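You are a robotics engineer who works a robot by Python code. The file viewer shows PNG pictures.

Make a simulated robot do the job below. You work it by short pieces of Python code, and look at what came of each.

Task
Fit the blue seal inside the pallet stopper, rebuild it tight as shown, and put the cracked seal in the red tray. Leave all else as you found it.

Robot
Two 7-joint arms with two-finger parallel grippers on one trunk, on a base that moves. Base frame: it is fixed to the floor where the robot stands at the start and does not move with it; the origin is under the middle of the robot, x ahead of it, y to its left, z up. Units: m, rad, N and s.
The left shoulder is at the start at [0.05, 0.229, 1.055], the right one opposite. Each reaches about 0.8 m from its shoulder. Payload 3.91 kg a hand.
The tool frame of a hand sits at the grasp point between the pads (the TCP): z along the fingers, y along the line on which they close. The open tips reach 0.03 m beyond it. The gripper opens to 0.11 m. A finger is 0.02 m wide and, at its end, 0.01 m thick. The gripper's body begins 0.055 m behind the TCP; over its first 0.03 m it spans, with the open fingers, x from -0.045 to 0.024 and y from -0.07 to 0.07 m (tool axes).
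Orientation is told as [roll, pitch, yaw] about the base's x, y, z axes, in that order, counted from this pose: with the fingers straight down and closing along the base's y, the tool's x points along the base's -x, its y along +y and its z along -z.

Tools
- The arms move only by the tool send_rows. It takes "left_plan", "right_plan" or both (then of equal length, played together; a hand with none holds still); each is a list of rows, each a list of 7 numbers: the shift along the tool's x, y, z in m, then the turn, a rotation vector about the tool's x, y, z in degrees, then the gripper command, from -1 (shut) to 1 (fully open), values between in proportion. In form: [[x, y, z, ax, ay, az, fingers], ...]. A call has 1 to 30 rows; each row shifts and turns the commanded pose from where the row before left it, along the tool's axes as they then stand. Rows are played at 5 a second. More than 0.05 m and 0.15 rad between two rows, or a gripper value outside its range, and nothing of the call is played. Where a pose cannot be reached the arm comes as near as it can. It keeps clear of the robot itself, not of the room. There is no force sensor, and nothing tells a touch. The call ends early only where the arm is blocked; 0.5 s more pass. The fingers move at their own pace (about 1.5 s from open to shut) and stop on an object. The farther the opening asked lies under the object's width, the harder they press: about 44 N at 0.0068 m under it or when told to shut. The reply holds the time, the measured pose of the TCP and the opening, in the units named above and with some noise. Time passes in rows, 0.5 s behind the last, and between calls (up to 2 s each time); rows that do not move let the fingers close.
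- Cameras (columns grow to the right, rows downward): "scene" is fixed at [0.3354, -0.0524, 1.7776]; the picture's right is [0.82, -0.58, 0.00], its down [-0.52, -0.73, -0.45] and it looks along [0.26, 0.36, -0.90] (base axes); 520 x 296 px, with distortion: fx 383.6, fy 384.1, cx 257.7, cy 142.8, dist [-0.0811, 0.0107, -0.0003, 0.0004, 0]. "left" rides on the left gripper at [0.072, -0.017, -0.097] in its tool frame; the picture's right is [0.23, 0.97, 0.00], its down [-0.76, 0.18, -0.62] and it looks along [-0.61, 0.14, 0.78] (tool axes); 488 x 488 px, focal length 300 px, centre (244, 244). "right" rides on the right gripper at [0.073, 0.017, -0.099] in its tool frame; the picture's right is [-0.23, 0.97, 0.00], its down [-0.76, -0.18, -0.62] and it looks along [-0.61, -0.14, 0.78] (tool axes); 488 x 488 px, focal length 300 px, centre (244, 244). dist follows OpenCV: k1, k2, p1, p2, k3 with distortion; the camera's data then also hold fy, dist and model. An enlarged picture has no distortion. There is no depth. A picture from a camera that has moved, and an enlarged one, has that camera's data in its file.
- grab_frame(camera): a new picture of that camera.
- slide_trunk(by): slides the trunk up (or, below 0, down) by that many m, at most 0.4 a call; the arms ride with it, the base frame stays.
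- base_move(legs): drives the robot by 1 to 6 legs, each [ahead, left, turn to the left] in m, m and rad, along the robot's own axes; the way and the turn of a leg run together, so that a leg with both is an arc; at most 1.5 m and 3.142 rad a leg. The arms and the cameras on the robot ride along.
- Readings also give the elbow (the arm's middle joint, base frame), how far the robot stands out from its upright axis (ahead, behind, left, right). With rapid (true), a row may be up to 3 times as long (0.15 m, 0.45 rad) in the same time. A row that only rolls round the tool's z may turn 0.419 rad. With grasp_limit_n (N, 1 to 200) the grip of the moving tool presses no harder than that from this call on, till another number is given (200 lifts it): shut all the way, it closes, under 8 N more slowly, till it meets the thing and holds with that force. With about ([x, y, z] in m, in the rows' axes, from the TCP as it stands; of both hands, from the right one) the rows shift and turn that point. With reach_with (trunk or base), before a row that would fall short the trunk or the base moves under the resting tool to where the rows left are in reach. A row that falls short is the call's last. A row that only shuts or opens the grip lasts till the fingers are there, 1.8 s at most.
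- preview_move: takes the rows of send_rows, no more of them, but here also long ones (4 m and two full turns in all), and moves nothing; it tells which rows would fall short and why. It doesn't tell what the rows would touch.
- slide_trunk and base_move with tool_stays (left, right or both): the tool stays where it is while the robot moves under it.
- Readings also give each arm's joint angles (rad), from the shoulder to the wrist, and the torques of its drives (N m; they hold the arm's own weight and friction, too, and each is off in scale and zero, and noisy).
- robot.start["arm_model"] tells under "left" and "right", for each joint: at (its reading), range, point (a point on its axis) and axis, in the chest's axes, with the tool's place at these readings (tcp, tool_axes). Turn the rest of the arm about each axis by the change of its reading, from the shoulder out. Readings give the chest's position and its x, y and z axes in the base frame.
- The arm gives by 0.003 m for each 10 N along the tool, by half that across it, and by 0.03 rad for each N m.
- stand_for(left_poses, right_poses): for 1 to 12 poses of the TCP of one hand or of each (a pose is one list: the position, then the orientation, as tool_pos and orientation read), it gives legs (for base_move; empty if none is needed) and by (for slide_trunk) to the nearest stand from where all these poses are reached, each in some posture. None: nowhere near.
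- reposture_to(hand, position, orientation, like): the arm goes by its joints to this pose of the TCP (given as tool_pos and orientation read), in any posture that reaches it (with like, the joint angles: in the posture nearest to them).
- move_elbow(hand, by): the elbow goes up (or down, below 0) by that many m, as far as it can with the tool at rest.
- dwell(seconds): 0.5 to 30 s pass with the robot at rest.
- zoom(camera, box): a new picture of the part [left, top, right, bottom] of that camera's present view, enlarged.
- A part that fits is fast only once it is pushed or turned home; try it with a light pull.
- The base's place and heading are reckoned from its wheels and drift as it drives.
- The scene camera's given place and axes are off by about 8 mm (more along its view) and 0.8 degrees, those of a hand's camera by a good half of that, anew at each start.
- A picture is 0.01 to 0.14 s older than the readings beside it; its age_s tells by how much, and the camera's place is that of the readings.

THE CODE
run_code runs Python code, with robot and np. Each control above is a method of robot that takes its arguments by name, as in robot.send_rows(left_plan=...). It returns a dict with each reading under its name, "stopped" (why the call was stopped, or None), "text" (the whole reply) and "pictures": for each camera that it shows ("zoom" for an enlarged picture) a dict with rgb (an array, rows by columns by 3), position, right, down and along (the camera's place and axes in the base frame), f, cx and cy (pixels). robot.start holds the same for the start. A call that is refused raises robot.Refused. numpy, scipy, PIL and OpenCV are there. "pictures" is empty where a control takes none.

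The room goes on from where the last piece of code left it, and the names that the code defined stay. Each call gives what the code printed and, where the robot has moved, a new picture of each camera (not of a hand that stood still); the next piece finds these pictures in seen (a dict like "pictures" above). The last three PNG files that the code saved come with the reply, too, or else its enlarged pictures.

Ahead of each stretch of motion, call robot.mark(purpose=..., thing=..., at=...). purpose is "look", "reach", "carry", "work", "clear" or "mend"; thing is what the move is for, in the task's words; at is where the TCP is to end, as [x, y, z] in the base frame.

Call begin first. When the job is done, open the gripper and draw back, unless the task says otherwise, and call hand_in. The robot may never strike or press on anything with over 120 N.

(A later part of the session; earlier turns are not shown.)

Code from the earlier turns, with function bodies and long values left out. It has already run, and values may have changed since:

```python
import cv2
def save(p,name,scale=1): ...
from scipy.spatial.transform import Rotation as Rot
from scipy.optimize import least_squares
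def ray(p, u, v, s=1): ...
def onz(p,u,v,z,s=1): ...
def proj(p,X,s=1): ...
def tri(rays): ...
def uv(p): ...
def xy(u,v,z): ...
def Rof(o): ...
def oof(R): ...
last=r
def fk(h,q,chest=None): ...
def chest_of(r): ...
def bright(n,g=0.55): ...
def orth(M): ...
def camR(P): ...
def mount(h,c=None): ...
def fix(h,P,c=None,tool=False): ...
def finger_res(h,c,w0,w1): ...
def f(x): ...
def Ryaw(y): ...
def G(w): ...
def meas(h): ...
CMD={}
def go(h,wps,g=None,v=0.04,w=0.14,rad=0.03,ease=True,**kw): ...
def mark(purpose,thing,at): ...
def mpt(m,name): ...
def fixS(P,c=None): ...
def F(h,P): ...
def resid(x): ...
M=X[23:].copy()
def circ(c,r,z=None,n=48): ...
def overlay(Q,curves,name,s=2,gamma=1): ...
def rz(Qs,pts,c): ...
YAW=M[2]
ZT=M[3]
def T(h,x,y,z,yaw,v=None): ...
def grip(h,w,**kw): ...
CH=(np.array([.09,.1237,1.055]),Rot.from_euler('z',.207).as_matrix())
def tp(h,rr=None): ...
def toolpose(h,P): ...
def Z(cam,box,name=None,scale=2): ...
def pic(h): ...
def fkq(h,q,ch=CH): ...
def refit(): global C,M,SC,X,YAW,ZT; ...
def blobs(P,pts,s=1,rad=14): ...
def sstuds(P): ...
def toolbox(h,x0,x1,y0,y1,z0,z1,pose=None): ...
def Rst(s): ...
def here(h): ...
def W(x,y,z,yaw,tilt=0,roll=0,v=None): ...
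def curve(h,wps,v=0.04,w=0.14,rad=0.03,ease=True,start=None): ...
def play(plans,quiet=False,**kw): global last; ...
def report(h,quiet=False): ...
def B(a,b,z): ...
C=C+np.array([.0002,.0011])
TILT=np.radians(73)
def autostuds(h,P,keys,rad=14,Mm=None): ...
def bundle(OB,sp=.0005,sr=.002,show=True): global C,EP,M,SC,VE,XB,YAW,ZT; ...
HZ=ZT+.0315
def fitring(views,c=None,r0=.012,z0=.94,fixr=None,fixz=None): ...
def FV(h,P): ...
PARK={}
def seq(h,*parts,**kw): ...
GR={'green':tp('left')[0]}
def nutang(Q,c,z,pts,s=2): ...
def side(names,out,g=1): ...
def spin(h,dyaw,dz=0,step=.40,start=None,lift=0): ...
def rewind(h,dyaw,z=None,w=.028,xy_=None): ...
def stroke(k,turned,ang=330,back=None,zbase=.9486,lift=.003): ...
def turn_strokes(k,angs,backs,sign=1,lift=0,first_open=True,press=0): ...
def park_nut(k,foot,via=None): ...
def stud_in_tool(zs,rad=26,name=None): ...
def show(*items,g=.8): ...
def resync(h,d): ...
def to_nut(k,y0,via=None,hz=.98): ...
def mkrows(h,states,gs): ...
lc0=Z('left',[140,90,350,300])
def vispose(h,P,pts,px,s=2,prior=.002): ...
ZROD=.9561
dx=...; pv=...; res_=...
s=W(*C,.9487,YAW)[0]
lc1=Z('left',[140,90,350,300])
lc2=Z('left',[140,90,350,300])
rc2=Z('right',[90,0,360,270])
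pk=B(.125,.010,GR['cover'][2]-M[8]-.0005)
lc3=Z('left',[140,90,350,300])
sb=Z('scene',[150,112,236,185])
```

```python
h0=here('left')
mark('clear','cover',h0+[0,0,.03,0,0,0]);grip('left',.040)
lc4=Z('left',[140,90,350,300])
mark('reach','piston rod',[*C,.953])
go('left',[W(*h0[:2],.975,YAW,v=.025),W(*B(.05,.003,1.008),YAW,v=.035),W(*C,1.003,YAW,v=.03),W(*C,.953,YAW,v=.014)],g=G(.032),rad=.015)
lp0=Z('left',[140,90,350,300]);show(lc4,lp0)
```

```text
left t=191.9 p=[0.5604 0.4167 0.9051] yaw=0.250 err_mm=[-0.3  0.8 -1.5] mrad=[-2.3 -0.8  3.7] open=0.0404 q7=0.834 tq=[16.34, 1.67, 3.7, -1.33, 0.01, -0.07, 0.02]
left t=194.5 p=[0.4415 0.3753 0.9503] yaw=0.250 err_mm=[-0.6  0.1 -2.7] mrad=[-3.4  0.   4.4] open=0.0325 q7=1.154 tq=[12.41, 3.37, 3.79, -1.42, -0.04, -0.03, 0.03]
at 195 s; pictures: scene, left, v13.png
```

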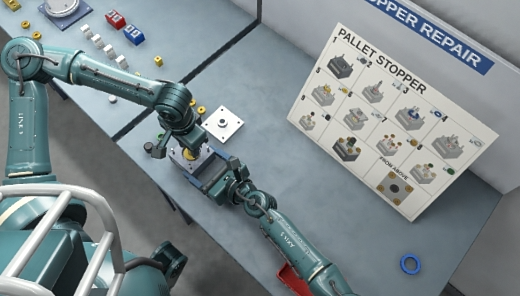

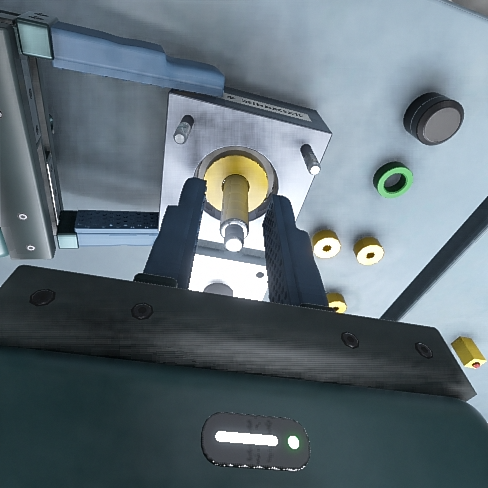

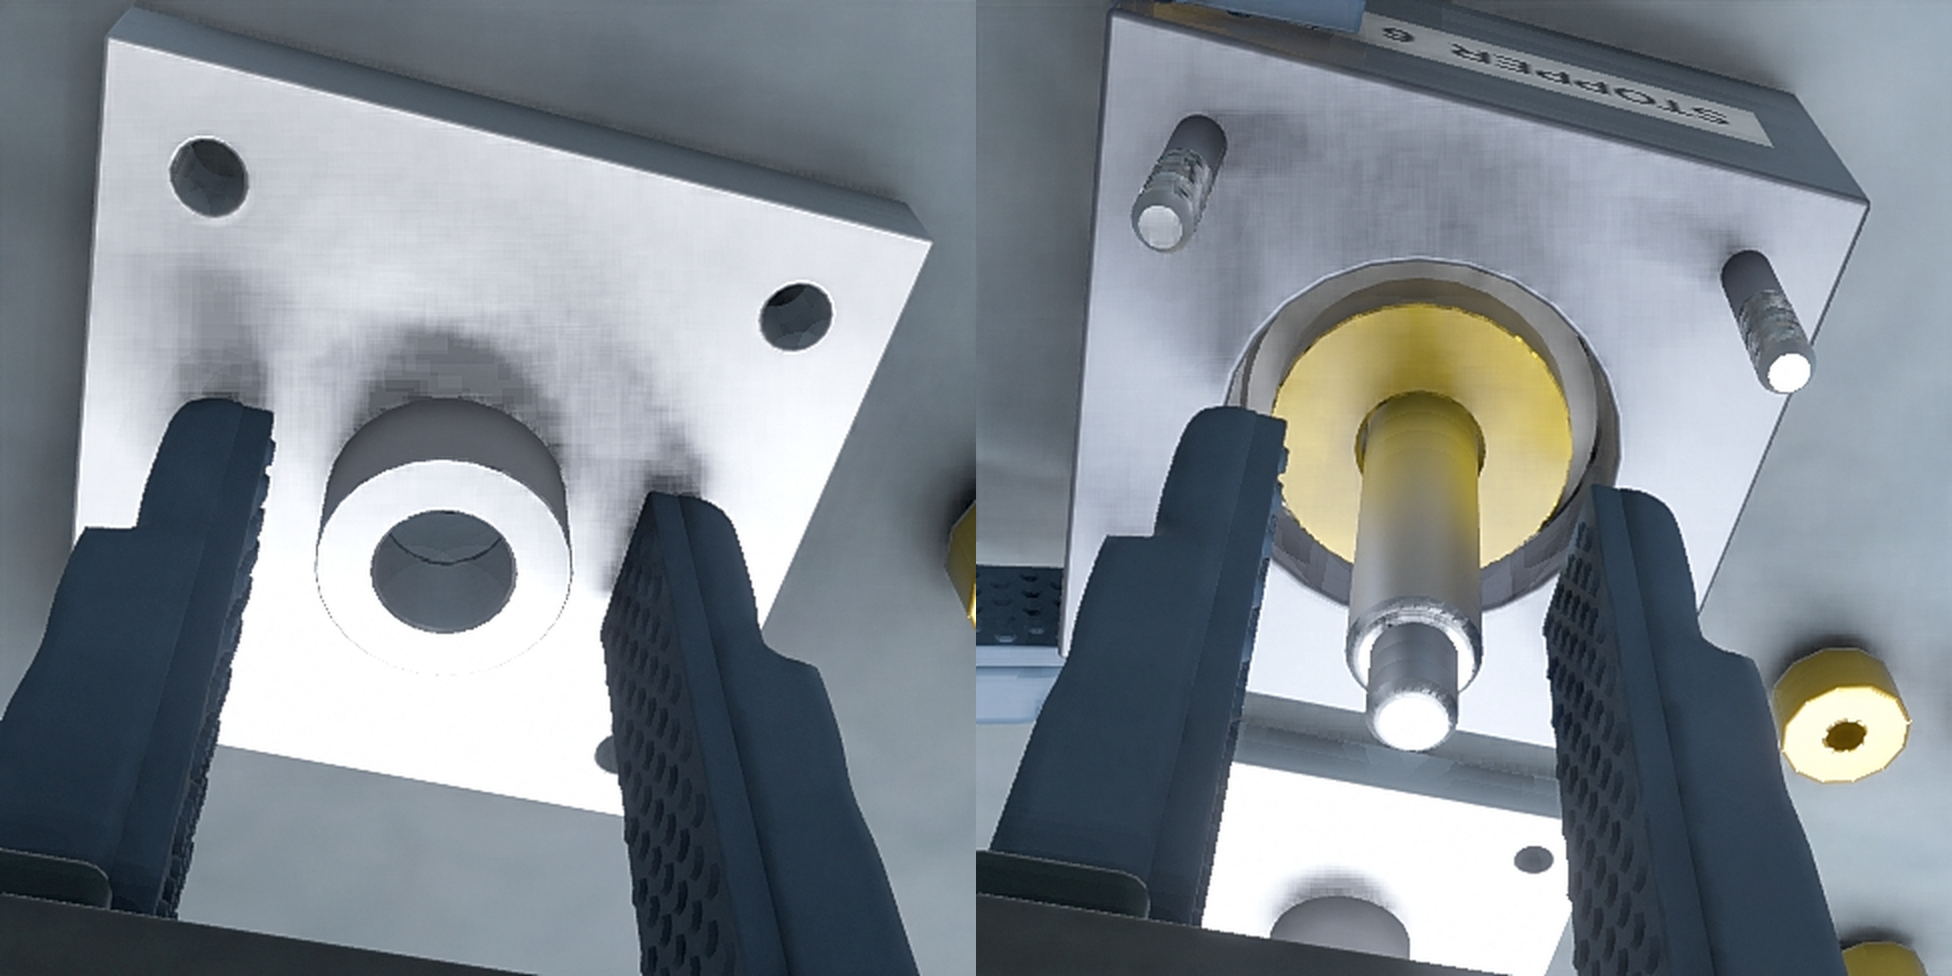

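```python
pv,dx,res_=vispose('left',lp0,[mpt(M,'stud NR'),mpt(M,'stud NL'),np.r_[C,ZROD],mpt(M,'btop NR'),mpt(M,'btop NL')],[(185,226),(813,372),(436,721),(135,9),(894,202)])
print(pv,dx*1e3,res_.round(1),here('left'),last['left_tool_pos'],C)
d=pv-here('left')[:3];print(d*1e3)
if np.linalg.norm(pv[:2]-C)<.001:
    resync('left',d*[.5,.5,.8])
    mark('work','piston',[*C,1.0])
    grip('left',0);GR['piston']=tp('left')[0];lp1=Z('left',[140,90,350,300])
    h0=here('left')
    go('left',[W(*h0[:2],h0[2]+.012,YAW,v=.004)],rad=0)
    show(Z('left',[140,90,350,300]),Z('right',[90,0,360,270]))
```

```text
[0.4412 0.3754 0.9521] [-0.34    0.0878  1.7996 -0.2077  0.2314  1.6391] [ 0.4  0.2  0.4 -0.  -0.5  0.1 -0.2 -0.  -0.2 -0.3] [0.4421 0.3752 0.953  0.2503 0.     0.    ] [0.4412, 0.3756, 0.9509] [0.4421 0.3752]
[-0.9164  0.2261 -0.9283]
left t=195.3 p=[0.4417 0.3755 0.9511] yaw=0.250 err_mm=[ 0.1  0.2 -1.2] mrad=[-3.1 -0.9  5.4] open=0.0128 q7=1.154 tq=[12.56, 3.45, 3.77, -1.68, -0.03, -0.05, 0.04]
left t=196.5 p=[0.4415 0.3758 0.9636] yaw=0.250 err_mm=[-0.1  0.5 -0.6] mrad=[-1.9  0.3  2.8] open=0.0128 q7=1.141 tq=[13.58, 2.17, 4.16, -1.81, 0.05, -0.13, -0.04]
at 197 s; pictures: scene, left, v14.png
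```

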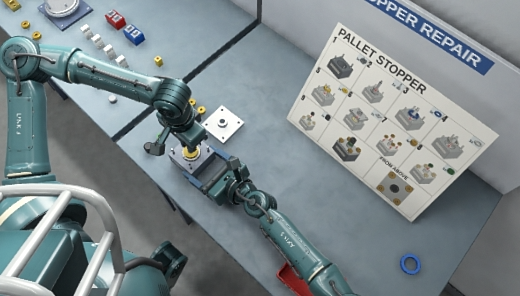

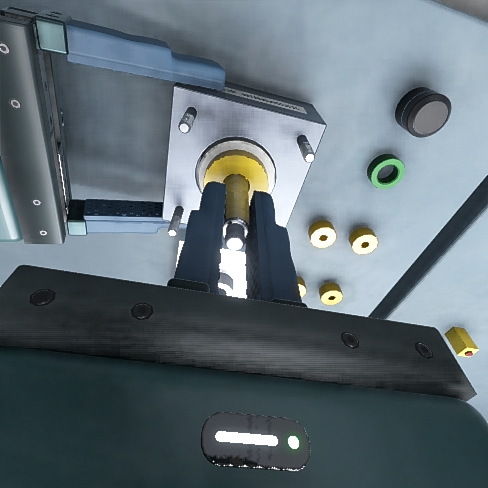

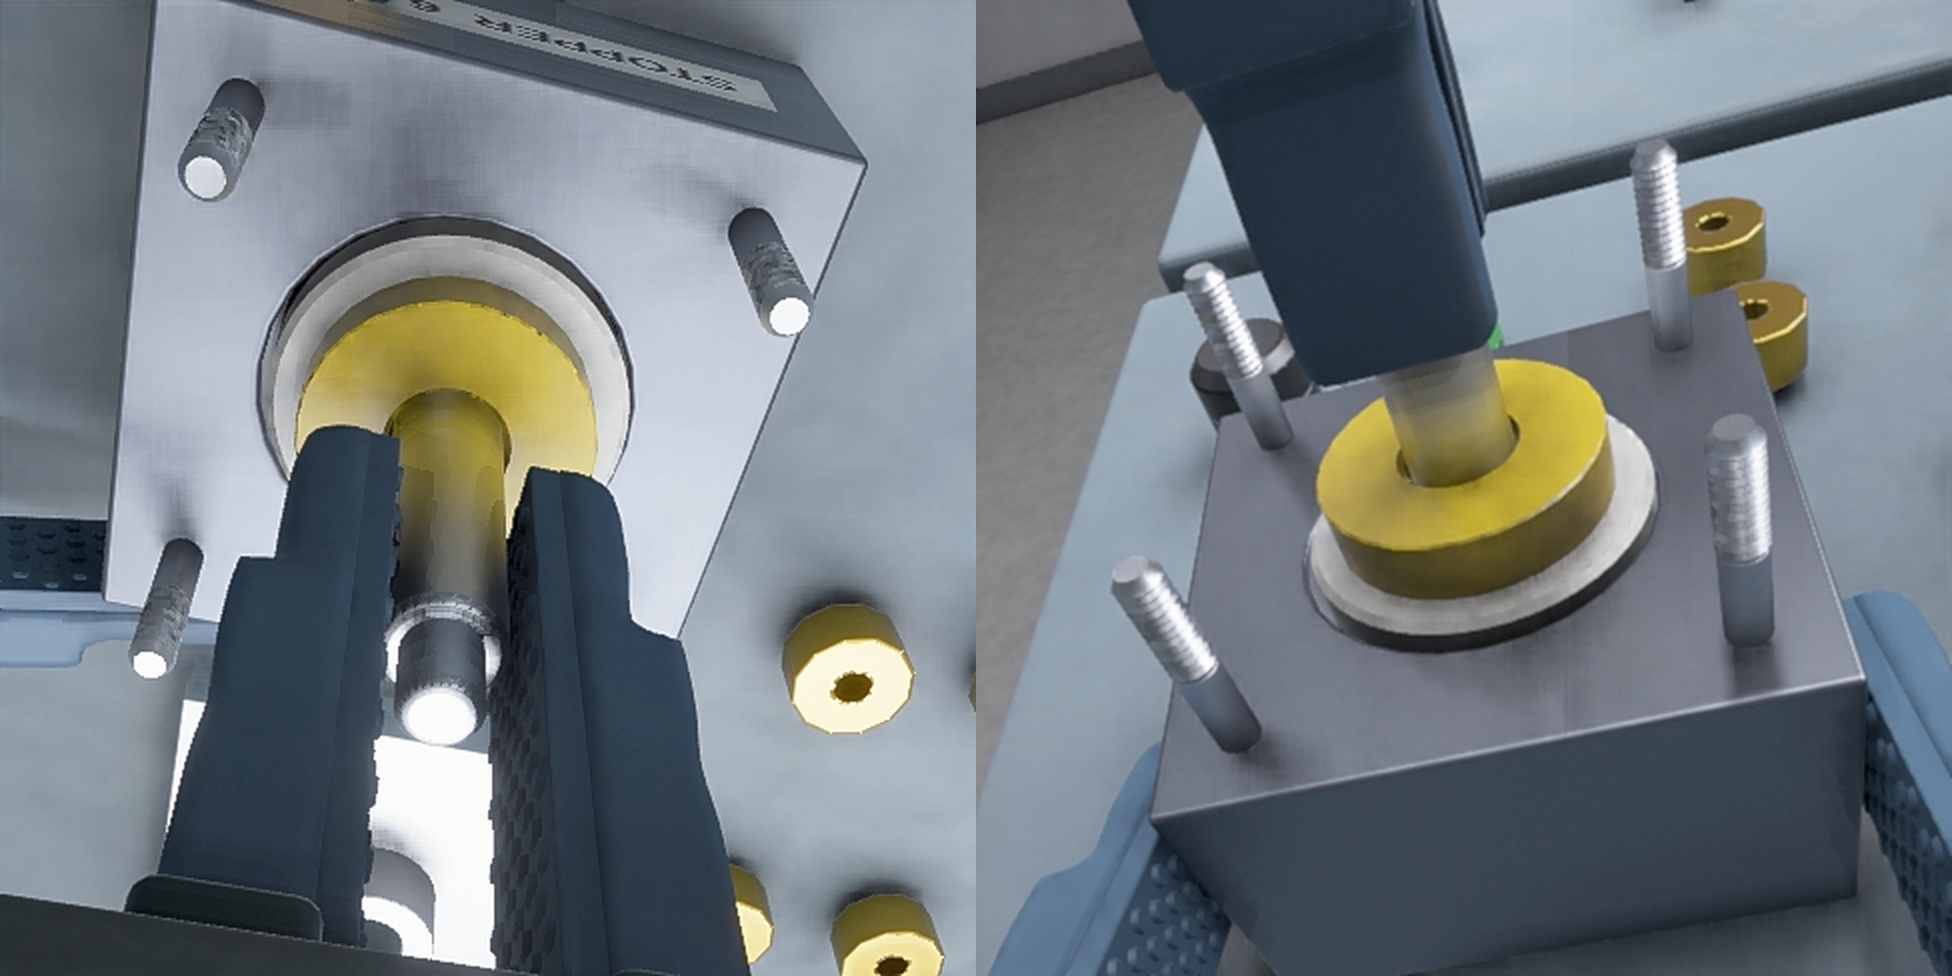

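```python
h0=here('left')
go('left',[W(*h0[:2],.995,YAW,v=.008),W(*h0[:2],1.017,YAW,v=.012)],rad=0)
rp=Z('right',[90,0,360,270]);rp2=Z('right',[120,0,280,160]);lp2=Z('left',[140,60,350,270]);show(rp2,lp2);show(rp)
```

```text
left t=198.2 p=[0.4427 0.3754 1.0181] yaw=0.250 err_mm=[1.1 0.1 1.1] mrad=[-3.  -3.1  4.8] open=0.0128 q7=1.105 tq=[12.65, 3.6, 4.14, -2.2, 0.02, -0.07, 0.0]
at 198 s; pictures: scene, left, v15.png, v16.png
```

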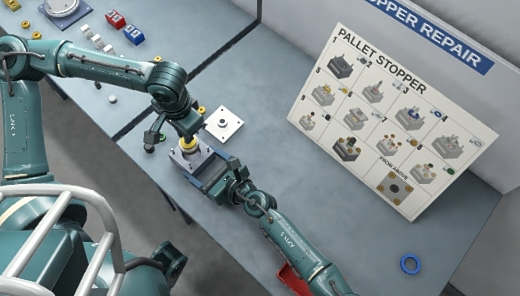

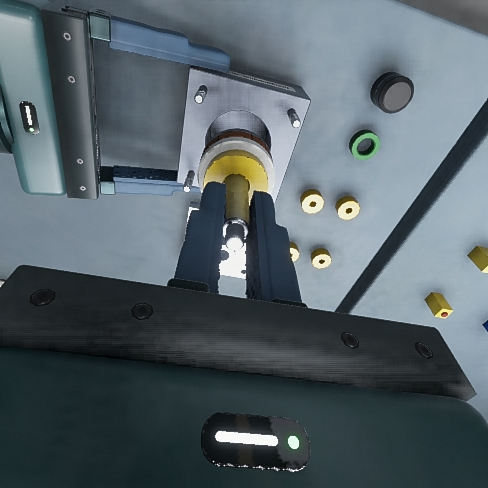

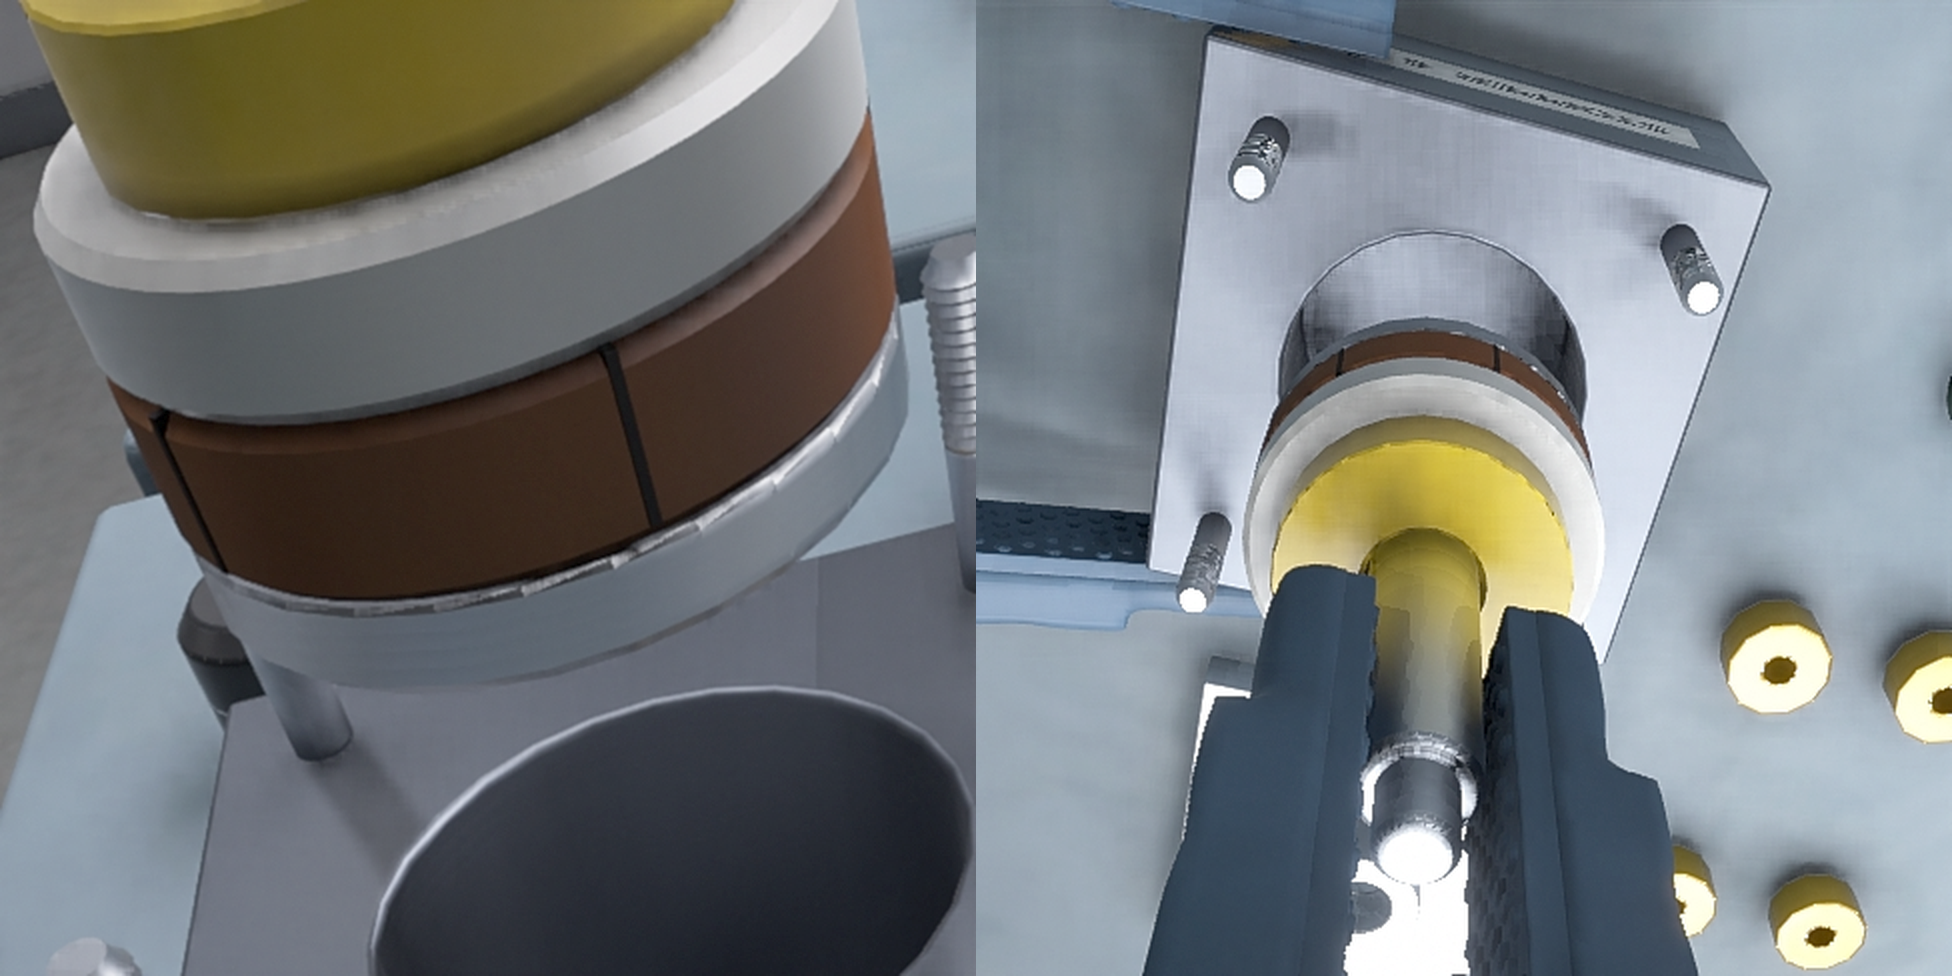

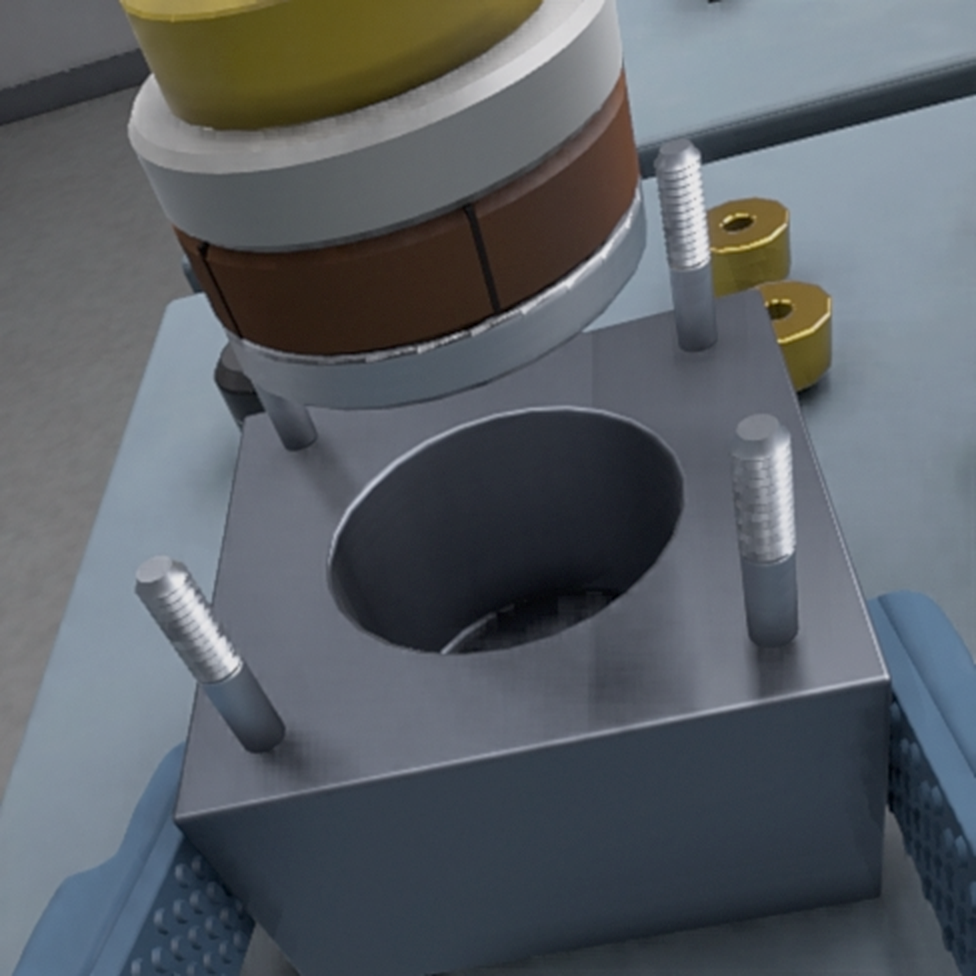

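```python
def withpose(h,P,dx):
    P2=dict(P);p,R=P['tp'];P2['tp']=(p+dx[:3],Rot.from_rotvec(dx[3:]).as_matrix()@R);return fix(h,P2)
pv,dxr,res_=vispose('right',rp,[mpt(M,'stud '+k) for k in('NL','FL','FR','NR')]+[mpt(M,'btop NR'),mpt(M,'btop FR'),mpt(M,'base FR')],[(225,272),(677,147),(760,428),(156,571),(175,821),(890,679),(881,894)])
print(dxr*1e3,res_.round(1))
pl,dxl,res_=vispose('left',lp2,[mpt(M,'stud '+k) for k in('NR','NL','FR')]+[mpt(M,'btop NR'),mpt(M,'btop NL')],[(273,182),(727,297),(216,599),(231,35),(795,187)])
print(pl,dxl*1e3,res_.round(1))
QR=withpose('right',rp2,dxr);QRw=withpose('right',rp,dxr);QL=withpose('left',lp2,dxl)
cc=tri([ray(QL,438,856,2),ray(QL,438,856,2)]) if False else onz(QL,438,856,ZROD+pl[2]-.9521,2);print('rod top',cc)
for n_,pts in {'white top':[(36,225),(100,280),(190,293),(400,265),(600,190),(750,105),(830,10)],'white bot':[(105,372),(200,415),(300,424),(500,385),(700,283),(865,112)],
 'flange top':[(205,570),(300,602),(450,600),(600,560),(750,490),(890,345)],'flange bot':[(270,660),(400,686),(550,670),(700,615),(850,515),(905,420)],
 'yellow bot':[(110,195),(230,219),(400,190),(600,115),(720,15)]}.items():
    print(n_,fitring([(QR,2,pts)],cc,r0=.022,z0=.95))
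print('yellow top',fitring([(QR,2,[(35,15),(100,33),(200,18)]),(QL,2,[(450,441),(298,560),(598,570),(350,478),(550,485)])],cc,r0=.017,z0=.965))
print('yellow hole',fitring([(QL,2,[(450,528),(510,585),(395,555)])],cc,r0=.007,fixz=.9655))
print('bore',fitring([(QRw,2,[(329,565),(420,651),(560,409),(684,490),(600,622),(400,464)])],None,r0=.022,fixz=ZT+M[8]))
print('bore floor',fitring([(QRw,2,[(445,650),(500,611),(600,587)])],C,fixr=.0225,z0=.87))
```

```text
[ 0.1245 -0.3254  2.0705  1.1247 -0.3452  3.095 ] [-0.5 -0.7 -0.7 -0.4 -1.1 -0.6  0.5 -1.4  1.7  1.3  0.3  1.6 -0.   0.3]
[0.4419 0.3752 1.0178] [-0.8415 -0.1676 -0.3057 -0.6367  0.1818  2.1764] [ 0.4  0.1 -0.1  0.5  0.4  0.4 -0.3 -0.5 -0.5 -0.5]
rod top [0.4422 0.3749 1.0218]
white top (array([0.4422, 0.3749]), np.float64(0.0227), np.float64(0.9575), array([-0.2, -1. , -1. , -0.2,  0.2,  1.1,  1. ]))
white bot (array([0.4422, 0.3749]), np.float64(0.0231), np.float64(0.9515), array([-0.7, -0.9, -0.1,  0.6, -0.1,  1.1]))
flange top (array([0.4422, 0.3749]), np.float64(0.0235), np.float64(0.9414), array([-0.7, -0.8, -0.3,  0.1,  0.7,  1. ]))
flange bot (array([0.4422, 0.3749]), np.float64(0.0238), np.float64(0.9365), array([-1.2, -0.8,  0. ,  0.4,  1. ,  0.6]))
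yellow bot (array([0.4422, 0.3749]), np.float64(0.0182), np.float64(0.9589), array([-0.3, -0.8, -0.4,  0.9,  0.6]))
yellow top (array([0.4422, 0.3749]), np.float64(0.018), np.float64(0.9673), array([-0.1,  0.4, -0.1, -0.1,  0.5,  0.5, -0.5, -0.5]))
yellow hole (array([0.4422, 0.3749]), np.float64(0.0071), 0.9655, array([-0.8,  0.8, -0. ]))
bore (array([0.4422, 0.3754]), np.float64(0.0247), np.float64(0.9031), array([ 0.3, -0.5,  0.3, -0.5,  0.7, -0.2]))
bore floor (array([0.4421, 0.3752]), 0.0225, np.float64(0.8716), array([ 0.2, -0.5,  0.3]))
at 198 s; pictures: none, as the robot has not moved
```

```python
ST=B(0,-.125,0)[:2];ZT2=.8605
hr=here('right');HOLD=hr.copy()
back=W(*B(0,-.232,.93),hr[3],hr[4])
sr=[hr]+curve('right',[W(*B(0,-.09,HZ+.012),hr[3],hr[4],v=.022),back],v=.04)
h0=here('left');zp=.9428-.0005
sl=[h0]*4+curve('left',[W(*B(0,-.05,1.022),YAW,v=.028),W(*ST,1.012,YAW,v=.028),W(*ST,zp+.015,YAW,v=.022),W(*ST,zp,YAW,v=.006)],rad=.025)
print(len(sr),len(sl))
mark('carry','piston',[*ST,zp])
play({'left':(sl,None),'right':(sr,G(.102))});print(last['right_elbow'])
rq=Z('right',[130,0,370,240]);lq=Z('left',[140,60,350,270]);show(rq,lq)
```

```text
8 14
left t=200.8 p=[0.4597 0.3066 1.0204] yaw=0.250 err_mm=[-13.4  52.5  78.1] mrad=[-3.5 -1.1  5.8] open=0.0128 q7=1.328 tq=[15.0, -0.25, 4.26, -1.23, 0.12, 0.06, -0.01]
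right t=200.8 p=[0.5006 0.1523 0.9302] yaw=-1.319 err_mm=[1.1 1.9 0.2] mrad=[ 0.9  1.2 -3.4] open=0.102 q7=-1.36 tq=[11.1, 0.34, 6.28, 0.81, 0.34, -0.21, -0.05]
[0.4203, -0.2936, 1.0289]
at 201 s; pictures: scene, right, left, v17.png
```

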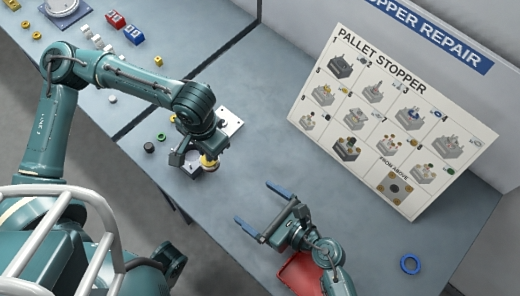

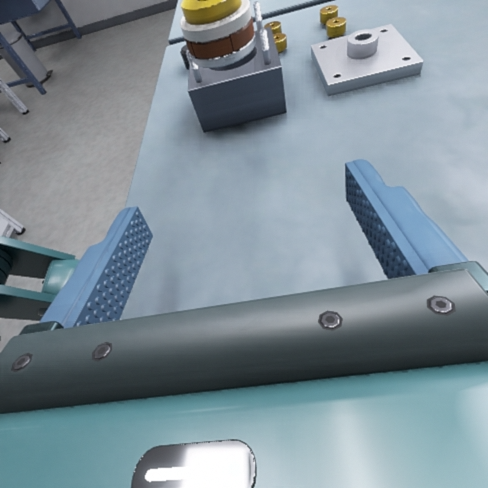

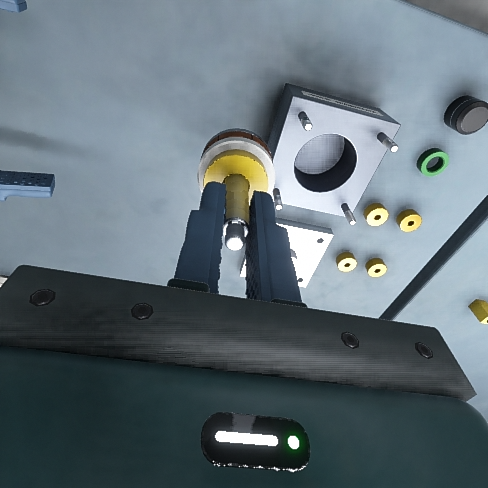

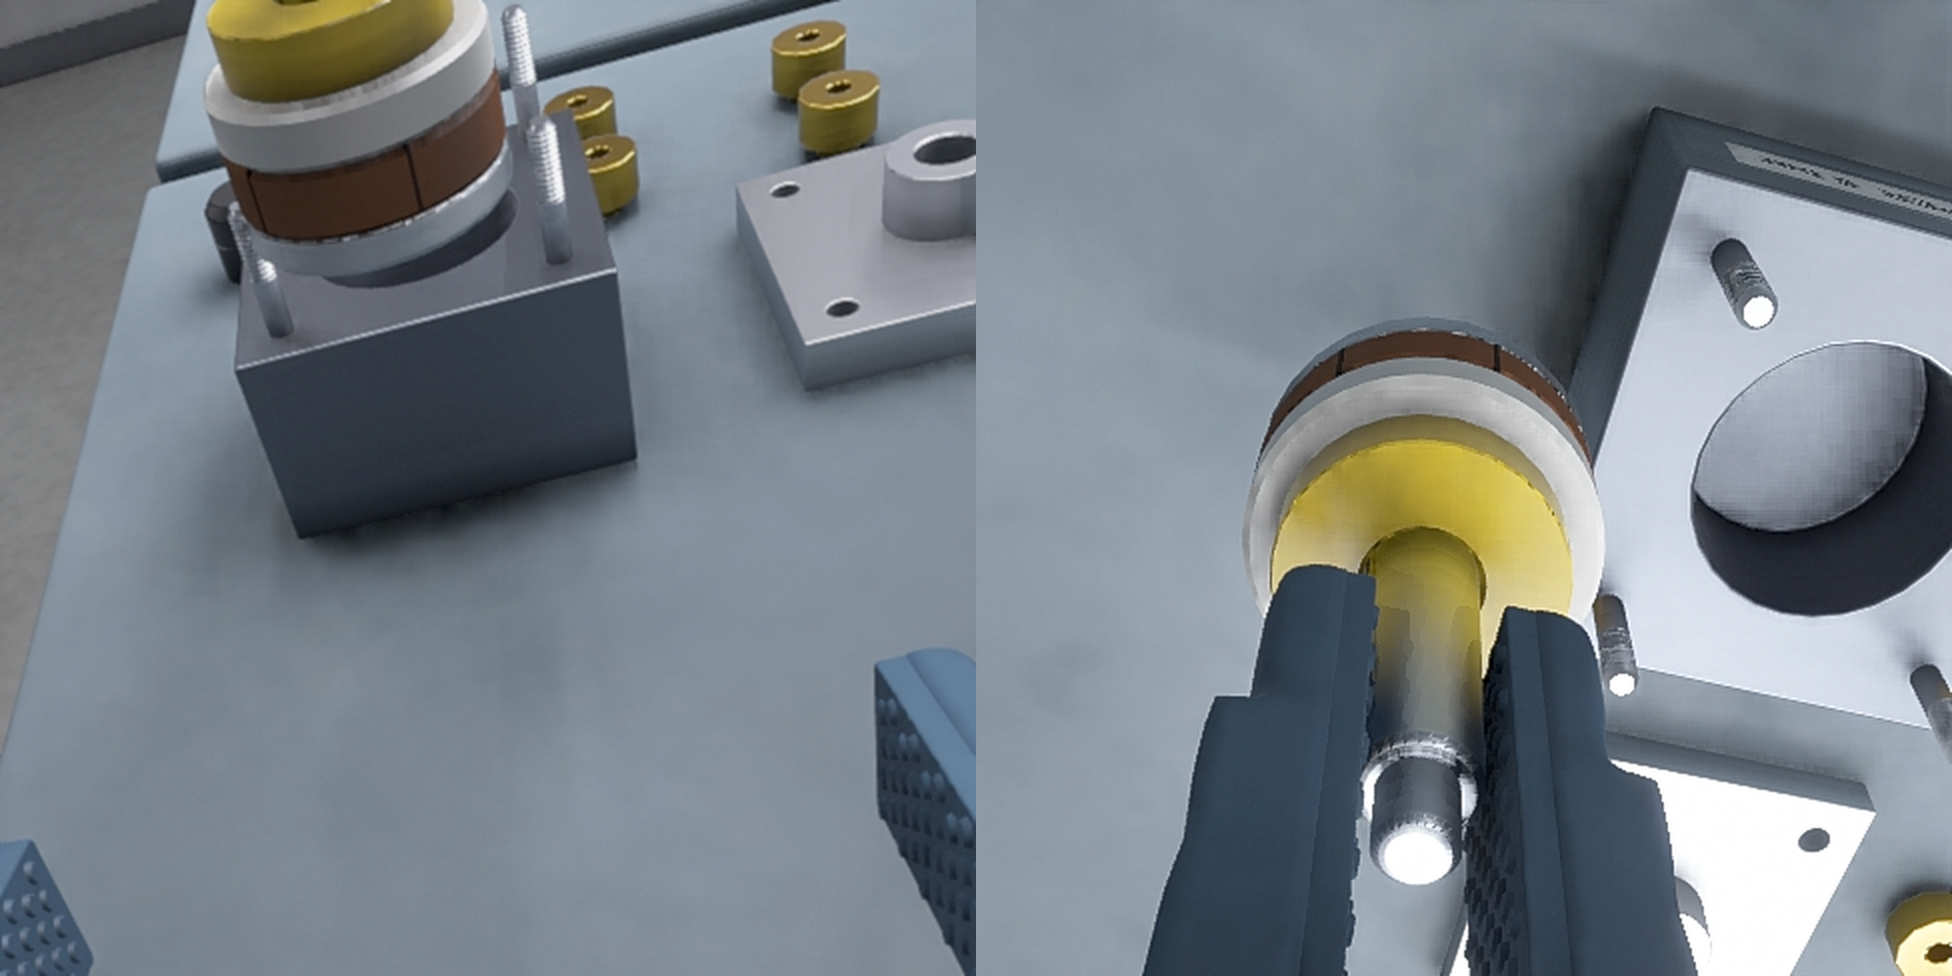

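```python
print(last['text']);print({k:v for k,v in last.items() if k not in('pictures','text')}.keys());print(np.array(sl)[:,:3]);print(np.array(sr)[:,:3])
```

```text
time_s: 200.8
left_tool_pos: [0.4596, 0.3066, 1.0198]
left_orientation: [-0.003, 0.001, 0.255]
left_opening: 0.0128
left_joint angles: [-1.148, 2.56, 1.566, 1.836, 1.974, -1.691, 1.328]
left_joint torques: [15.0, -0.25, 4.26, -1.23, 0.12, 0.06, -0.01]
left_elbow: [0.3039, 0.559, 1.1639]
left hand out of reach, approached as far as the arm can: row 8 (row 8: joint 1, 2 at its end (1 is at the shoulder); short by 0.027 m and 0.0 rad)
right_tool_pos: [0.5003, 0.153, 0.9299]
right_orientation: [0.0, 1.274, -1.322]
right_opening: 0.102
right_joint angles: [1.407, 0.984, -1.6, 1.965, -0.49, 0.632, -1.36]
right_joint torques: [11.1, 0.34, 6.28, 0.81, 0.34, -0.21, -0.05]
right_elbow: [0.4203, -0.2936, 1.0289]
left joints allow a turn about the tool's z of: [4.189, -1.571]
right joints allow a turn about the tool's z of: [5.236, -2.094]
trunk travel left (down, up): [-0.275, 0.228]
robot x, y, heading: [0.0935, 0.1214, 0.213]
stands out: [0.476, 0.295, 0.439, 0.538]
chest position: [0.0903, 0.1237, 1.0538]
chest axes: [[0.9786, 0.2056, -0.0002], [-0.2056, 0.9786, 0.0], [0.0001, 0.0001, 1.0]]
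dict_keys(['stopped', 'time_s', 'left_tool_pos', 'left_orientation', 'left_opening', 'left_joint angles', 'left_joint torques', 'left_elbow', 'left hand out of reach, approached as far as the arm can', 'right_tool_pos', 'right_orientation', 'right_opening', 'right_joint angles', 'right_joint torques', 'right_elbow', "left joints allow a turn about the tool's z of", "right joints allow a turn about the tool's z of", 'trunk travel left (down, up)', 'robot x, y, heading', 'stands out', 'chest position', 'chest axes'])
[[0.4416 0.3753 1.017 ]
 [0.4416 0.3753 1.017 ]
 [0.4416 0.3753 1.017 ]
 [0.4416 0.3753 1.017 ]
 [0.4451 0.362  1.0184]
 [0.4522 0.3352 1.0205]
 [0.4591 0.3084 1.0194]
 [0.466  0.2818 1.0158]
 [0.4717 0.2594 1.0055]
 [0.473  0.2541 0.9841]
 [0.473  0.2541 0.9626]
 [0.473  0.2541 0.9512]
 [0.473  0.2541 0.9453]
 [0.473  0.2541 0.9423]]
[[0.4538 0.3278 0.8925]
 [0.4563 0.3185 0.8952]
 [0.4615 0.299  0.901 ]
 [0.4687 0.2709 0.9076]
 [0.4775 0.2365 0.914 ]
 [0.4863 0.202  0.9204]
 [0.4951 0.1676 0.9268]
 [0.4995 0.1504 0.93  ]]
at 201 s; pictures: none, as the robot has not moved
```

```python
def play(plans,quiet=False,**kw):
    global last
    n=max(len(s) for s,_ in plans.values());full={}
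    for h,(s,g) in plans.items():
        g=[CMD[h]['g']]*len(s) if g is None else ([g]*len(s) if np.isscalar(g) else list(g))
        s=list(s)+[s[-1]]*(n-len(s));g=g+[g[-1]]*(n-len(g));full[h]=(s,g)
    for k in range(0,n,30):
        args={h+'_plan':mkrows(h,s[k:k+30],g[k:k+30]) for h,(s,g) in full.items()}
        last=robot.send_rows(**args,**kw)
        for h,(s,g) in full.items(): CMD[h].update(s=s[k:k+30][-1].copy(),g=g[k:k+30][-1])
        bad=[l for l in last['text'].split('\n') if 'out of reach' in l or 'short by' in l or 'block' in l]
        if last['stopped'] or bad:
            for h in plans: report(h)
            raise RuntimeError(f"stopped: {last['stopped']} {bad}")
    for h in plans: report(h,quiet)
    return last
def studs_px(h,box,keys,rad=16,Mm=None):
    P=Z(h,box);o=autostuds(h,P,keys,rad,Mm);return P,o
Pb,ob=studs_px('left',[260,85,420,245],['NR','NL','FL','FR'])
pb,dxb,res_=vispose('left',Pb,[mpt(M,k) for k in ob],list(ob.values()),s=1);print(ob,pb,dxb*1e3,res_.round(1))
sb2=Z('scene',[150,112,236,185])
before=last
mark('carry','piston',tp('left')[0])
last=robot.base_move(legs=[[0,-.075,0]],tool_stays='both');print(last['text'])
```

```text
{'stud NR': (np.float64(154.59874826147427), np.float64(128.0757997218359)), 'stud NL': (np.float64(418.5769230769231), np.float64(194.8129074315515)), 'stud FL': (np.float64(282.5), np.float64(424.89762611275967)), 'stud FR': (np.float64(58.108695652173914), np.float64(373.10869565217394))} [0.4601 0.3074 1.0182] [ 0.4125  0.7255 -2.1679  0.0845 -0.2978  9.4058] [-1.4 -0.8 -1.1  1.4  2.3 -1.3  0.8  0.5]
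time_s: 203.0
left_tool_pos: [0.46, 0.307, 1.0193]
left_orientation: [-0.003, 0.001, 0.251]
left_opening: 0.0128
left_joint angles: [-1.15, 2.34, 1.567, 1.909, 1.951, -1.749, 1.189]
left_joint torques: [13.88, 1.51, 4.32, -1.05, 0.14, -0.12, 0.04]
left_elbow: [0.2727, 0.5309, 1.1473]
right_tool_pos: [0.5008, 0.1536, 0.9309]
right_orientation: [0.0, 1.274, -1.324]
right_opening: 0.102
right_joint angles: [1.454, 0.77, -1.655, 1.941, -0.571, 0.454, -1.232]
right_joint torques: [12.64, 0.83, 6.06, 0.84, 0.19, -0.42, 0.0]
right_elbow: [0.4748, -0.3125, 1.0258]
trunk travel left (down, up): [-0.275, 0.228]
robot x, y, heading: [0.1048, 0.0544, 0.203]
stands out: [0.477, 0.295, 0.497, 0.491]
chest position: [0.1056, 0.0514, 1.0548]
chest axes: [[0.979, 0.2038, -0.0002], [-0.2038, 0.979, -0.0002], [0.0001, 0.0002, 1.0]]
at 203 s; pictures: scene, 221_zoom.png, 222_zoom.png
```

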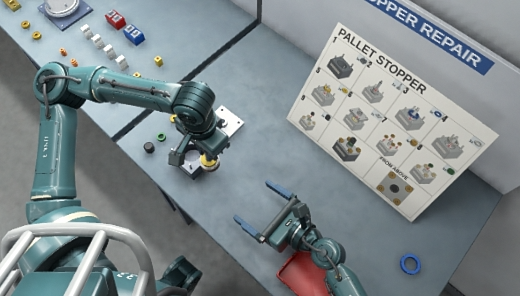

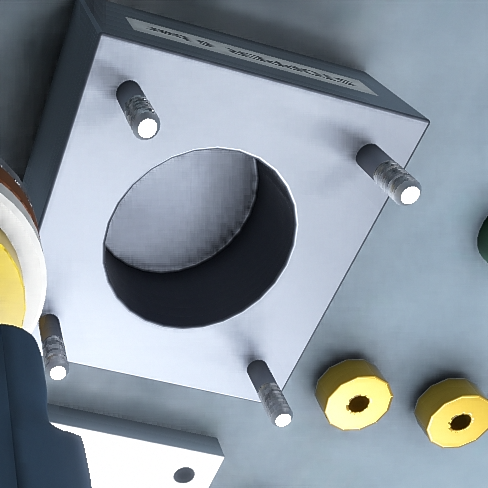

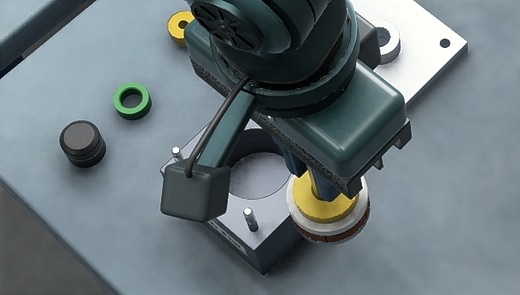

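```python
CH_old=CH
CH=(np.array([.1056,.0514,1.055]),Rot.from_euler('z',np.arctan2(.2038,.979)).as_matrix())
def blobs(P,pts,s=1,rad=14,frac=.85):
    a=P['rgb'].astype(float).min(axis=2);out=[]
    for u,v in pts:
        u0,v0=int(u-rad),int(v-rad)
        if u0<0 or v0<0 or u0+2*rad>=a.shape[1] or v0+2*rad>=a.shape[0]: out.append([np.nan]*2);continue
        w=a[v0:v0+2*rad+1,u0:u0+2*rad+1];m=(w>w.min()+frac*(w.max()-w.min())).astype(np.uint8)
        if rad>10: m=cv2.morphologyEx(m,cv2.MORPH_OPEN,cv2.getStructuringElement(cv2.MORPH_ELLIPSE,(5,5)))
        n,lab,stt,cen=cv2.connectedComponentsWithStats(m)
        if n<2: out.append([np.nan]*2);continue
        d=[np.hypot(*(cen[i]-rad))+(100 if stt[i,4]<6 else 0) for i in range(1,n)];i=1+int(np.argmin(d));out.append(cen[i]+[u0+.5,v0+.5])
    return np.array(out)
Pa=Z('left',[260,85,420,245]);ra=Z('right',[130,0,370,240])
def bodypose(h,P,ob,s=1,freez=True):
    Q=F(h,P)
    def f(x):
        m=M.copy();m[:4]+=x;return np.r_[(proj(Q,[mpt(m,k) for k in ob],s)-np.array(list(ob.values()))).ravel()/.5,x[3]/(.002 if freez else 1e-5)]
    r_=least_squares(f,np.zeros(4),x_scale=.001);return r_.x*1e3,r_.fun.round(1)
for P in(Pb,Pa):
    ob=autostuds('left',P,['NR','NL','FL','FR'],18);print({k:np.round(v,1) for k,v in ob.items()});print(bodypose('left',P,ob))
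print(tp('left')[0],last['left_tool_pos'],tp('right')[0],last['right_tool_pos'])
show(Pa,ra)
```

```text
{'stud NR': array([147.5, 128.5]), 'stud NL': array([410.4, 195.4]), 'stud FL': array([283.2, 420.3]), 'stud FR': array([ 58.1, 373.1])}
(array([ 1.0374, -0.3445, -1.2386, -0.0671]), array([ 0.1, -0. , -0. ,  0.1,  0.1, -0.2, -0.2,  0.1, -0. ]))
{'stud NR': array([143.6, 124.5]), 'stud NL': array([408.5, 191.3]), 'stud FL': array([281.9, 418.3]), 'stud FR': array([ 55.1, 371.3])}
(array([ 1.1061, -1.1821, -1.8137,  0.2011]), array([ 0.2,  0.2,  0.2, -0.1, -0.2, -0.3, -0.2,  0.2,  0.1]))
[0.4601 0.307  1.0198] [0.46, 0.307, 1.0193] [0.5009 0.1529 0.9305] [0.5008, 0.1536, 0.9309]
at 203 s; pictures: v18.png
```

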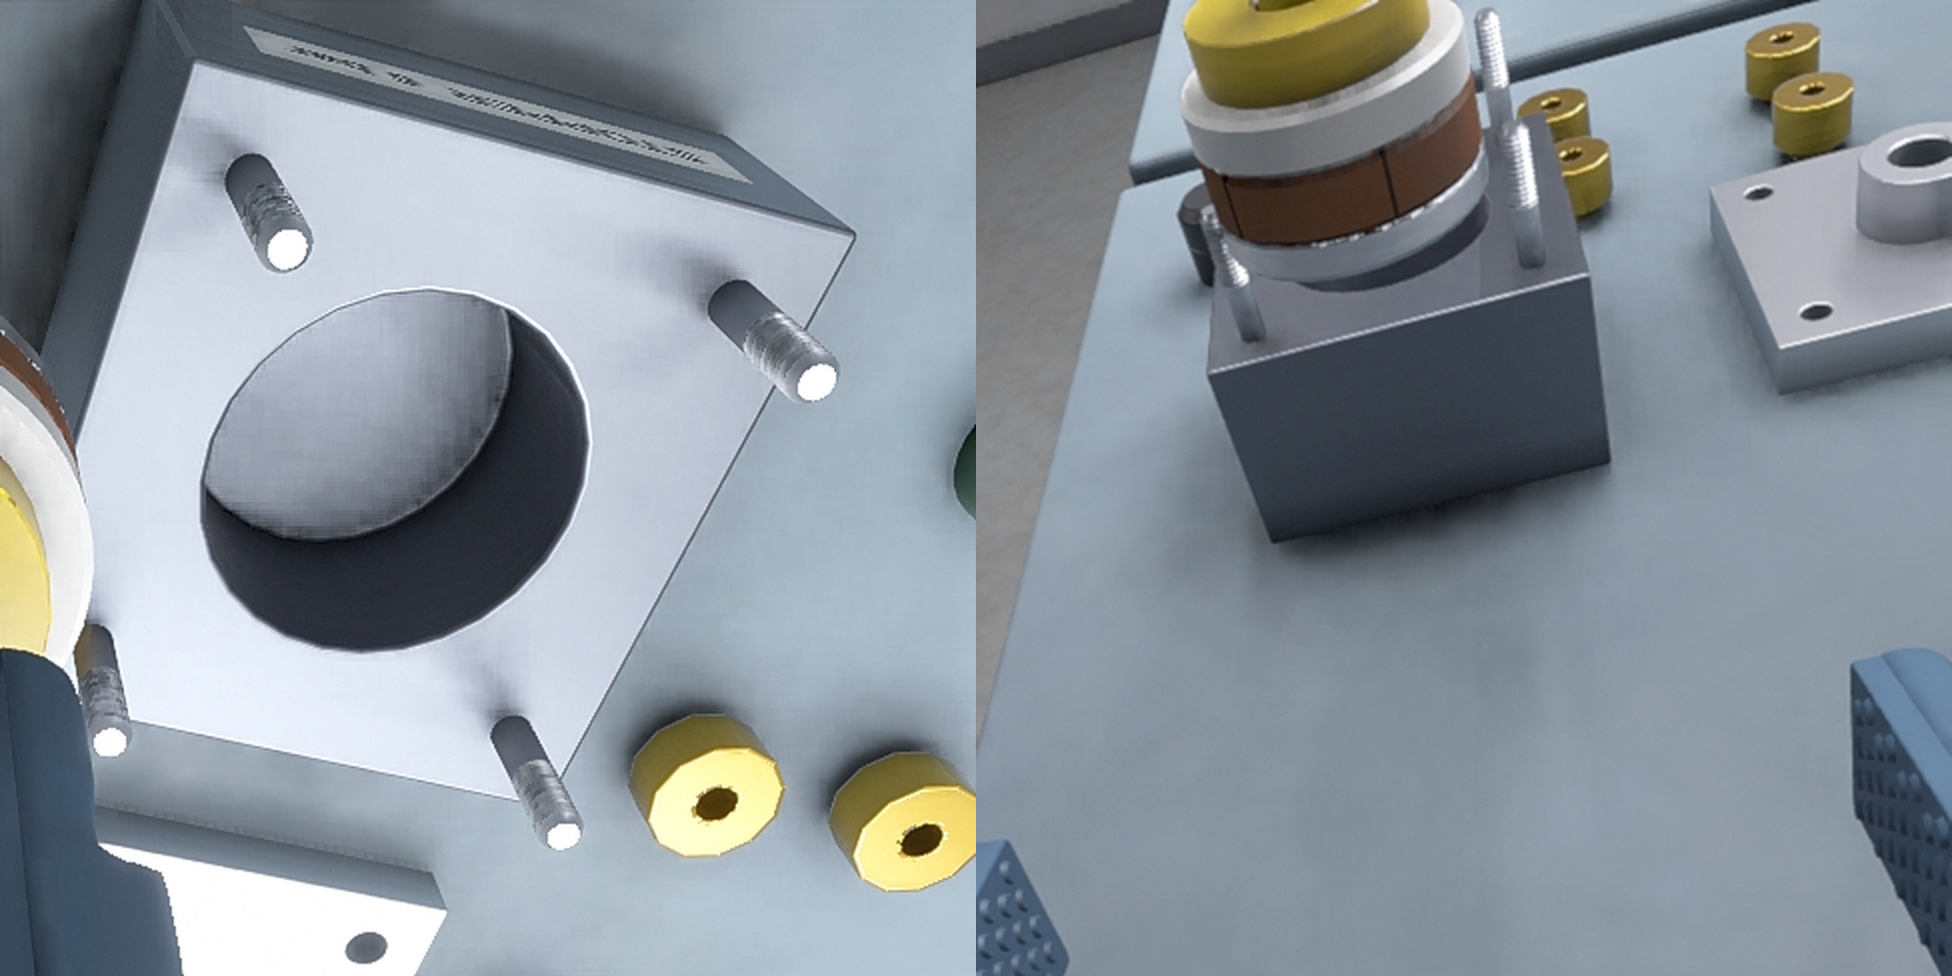

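```python
CH=(CH[0]+[0,.0005,0],CH[1])
p,R=tp('left');CMD['left']['s']=np.r_[p,.253,0,-.003]
p,R=tp('right');o=oof(R);print(o);CMD['right']['s']=np.r_[p,-1.323,TILT,0]
ST=B(0,-.115,0)[:2]
def pre(h,states,g=0): return robot.preview_move(**{h+'_plan':mkrows(h,states,g)})['text']
print(pre('left',[W(*ST,1.01,YAW)[0],W(*ST,.90,YAW)[0],W(*ST,1.0,YAW)[0]]))
for a,b in[(.06,-.10),(.06,-.115),(.115,-.08),(-.06,-.115)]:
    print(a,b,pre('left',[W(*ST,1.0,YAW)[0],W(*B(a,b,.99),YAW)[0],W(*B(a,b,.893),YAW)[0]]))
```

```text
[ 0.0058  1.2737 -1.3175]
every row is in reach
0.06 -0.1 every row is in reach
0.06 -0.115 left hand would fall short: row 3 (row 3: joint 1, 2 at its end (1 is at the shoulder); short by 0.013 m and 0.0 rad; another posture of the arm reaches the last pose; with reach_with the robot looks for a place from which the rows are in reach)
0.115 -0.08 left hand would fall short: row 3 (row 3: joint 1, 2 at its end (1 is at the shoulder); short by 0.049 m and 0.0 rad; another posture of the arm reaches the last pose; with reach_with the robot looks for a place from which the rows are in reach)
-0.06 -0.115 every row is in reach
at 203 s; pictures: scene
```

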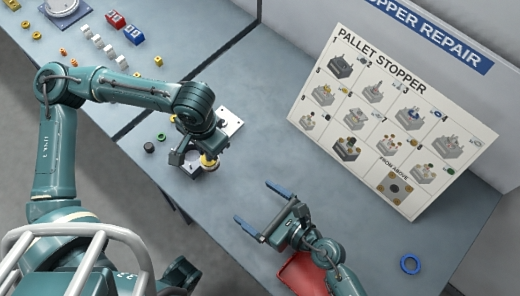

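```python
zp=.9428-.0008
mark('carry','piston',[*ST,zp])
go('left',[W(*ST,1.012,YAW,v=.025),W(*ST,zp+.015,YAW,v=.022),W(*ST,zp,YAW,v=.006)],rad=.025)
rq=Z('right',[140,60,340,260]);lq=Z('left',[140,60,350,270]);lq2=Z('left',[290,70,488,268]);show(rq,lq);show(lq2)
```

```text
left t=205.3 p=[0.471  0.2639 0.9418] yaw=0.250 err_mm=[ 0.4  0.1 -0.2] mrad=[-3.1  0.3  2.4] open=0.0128 q7=1.234 tq=[13.87, 0.52, 4.36, -1.55, -0.03, 0.0, 0.01]
at 205 s; pictures: scene, left, v19.png, v20.png
```

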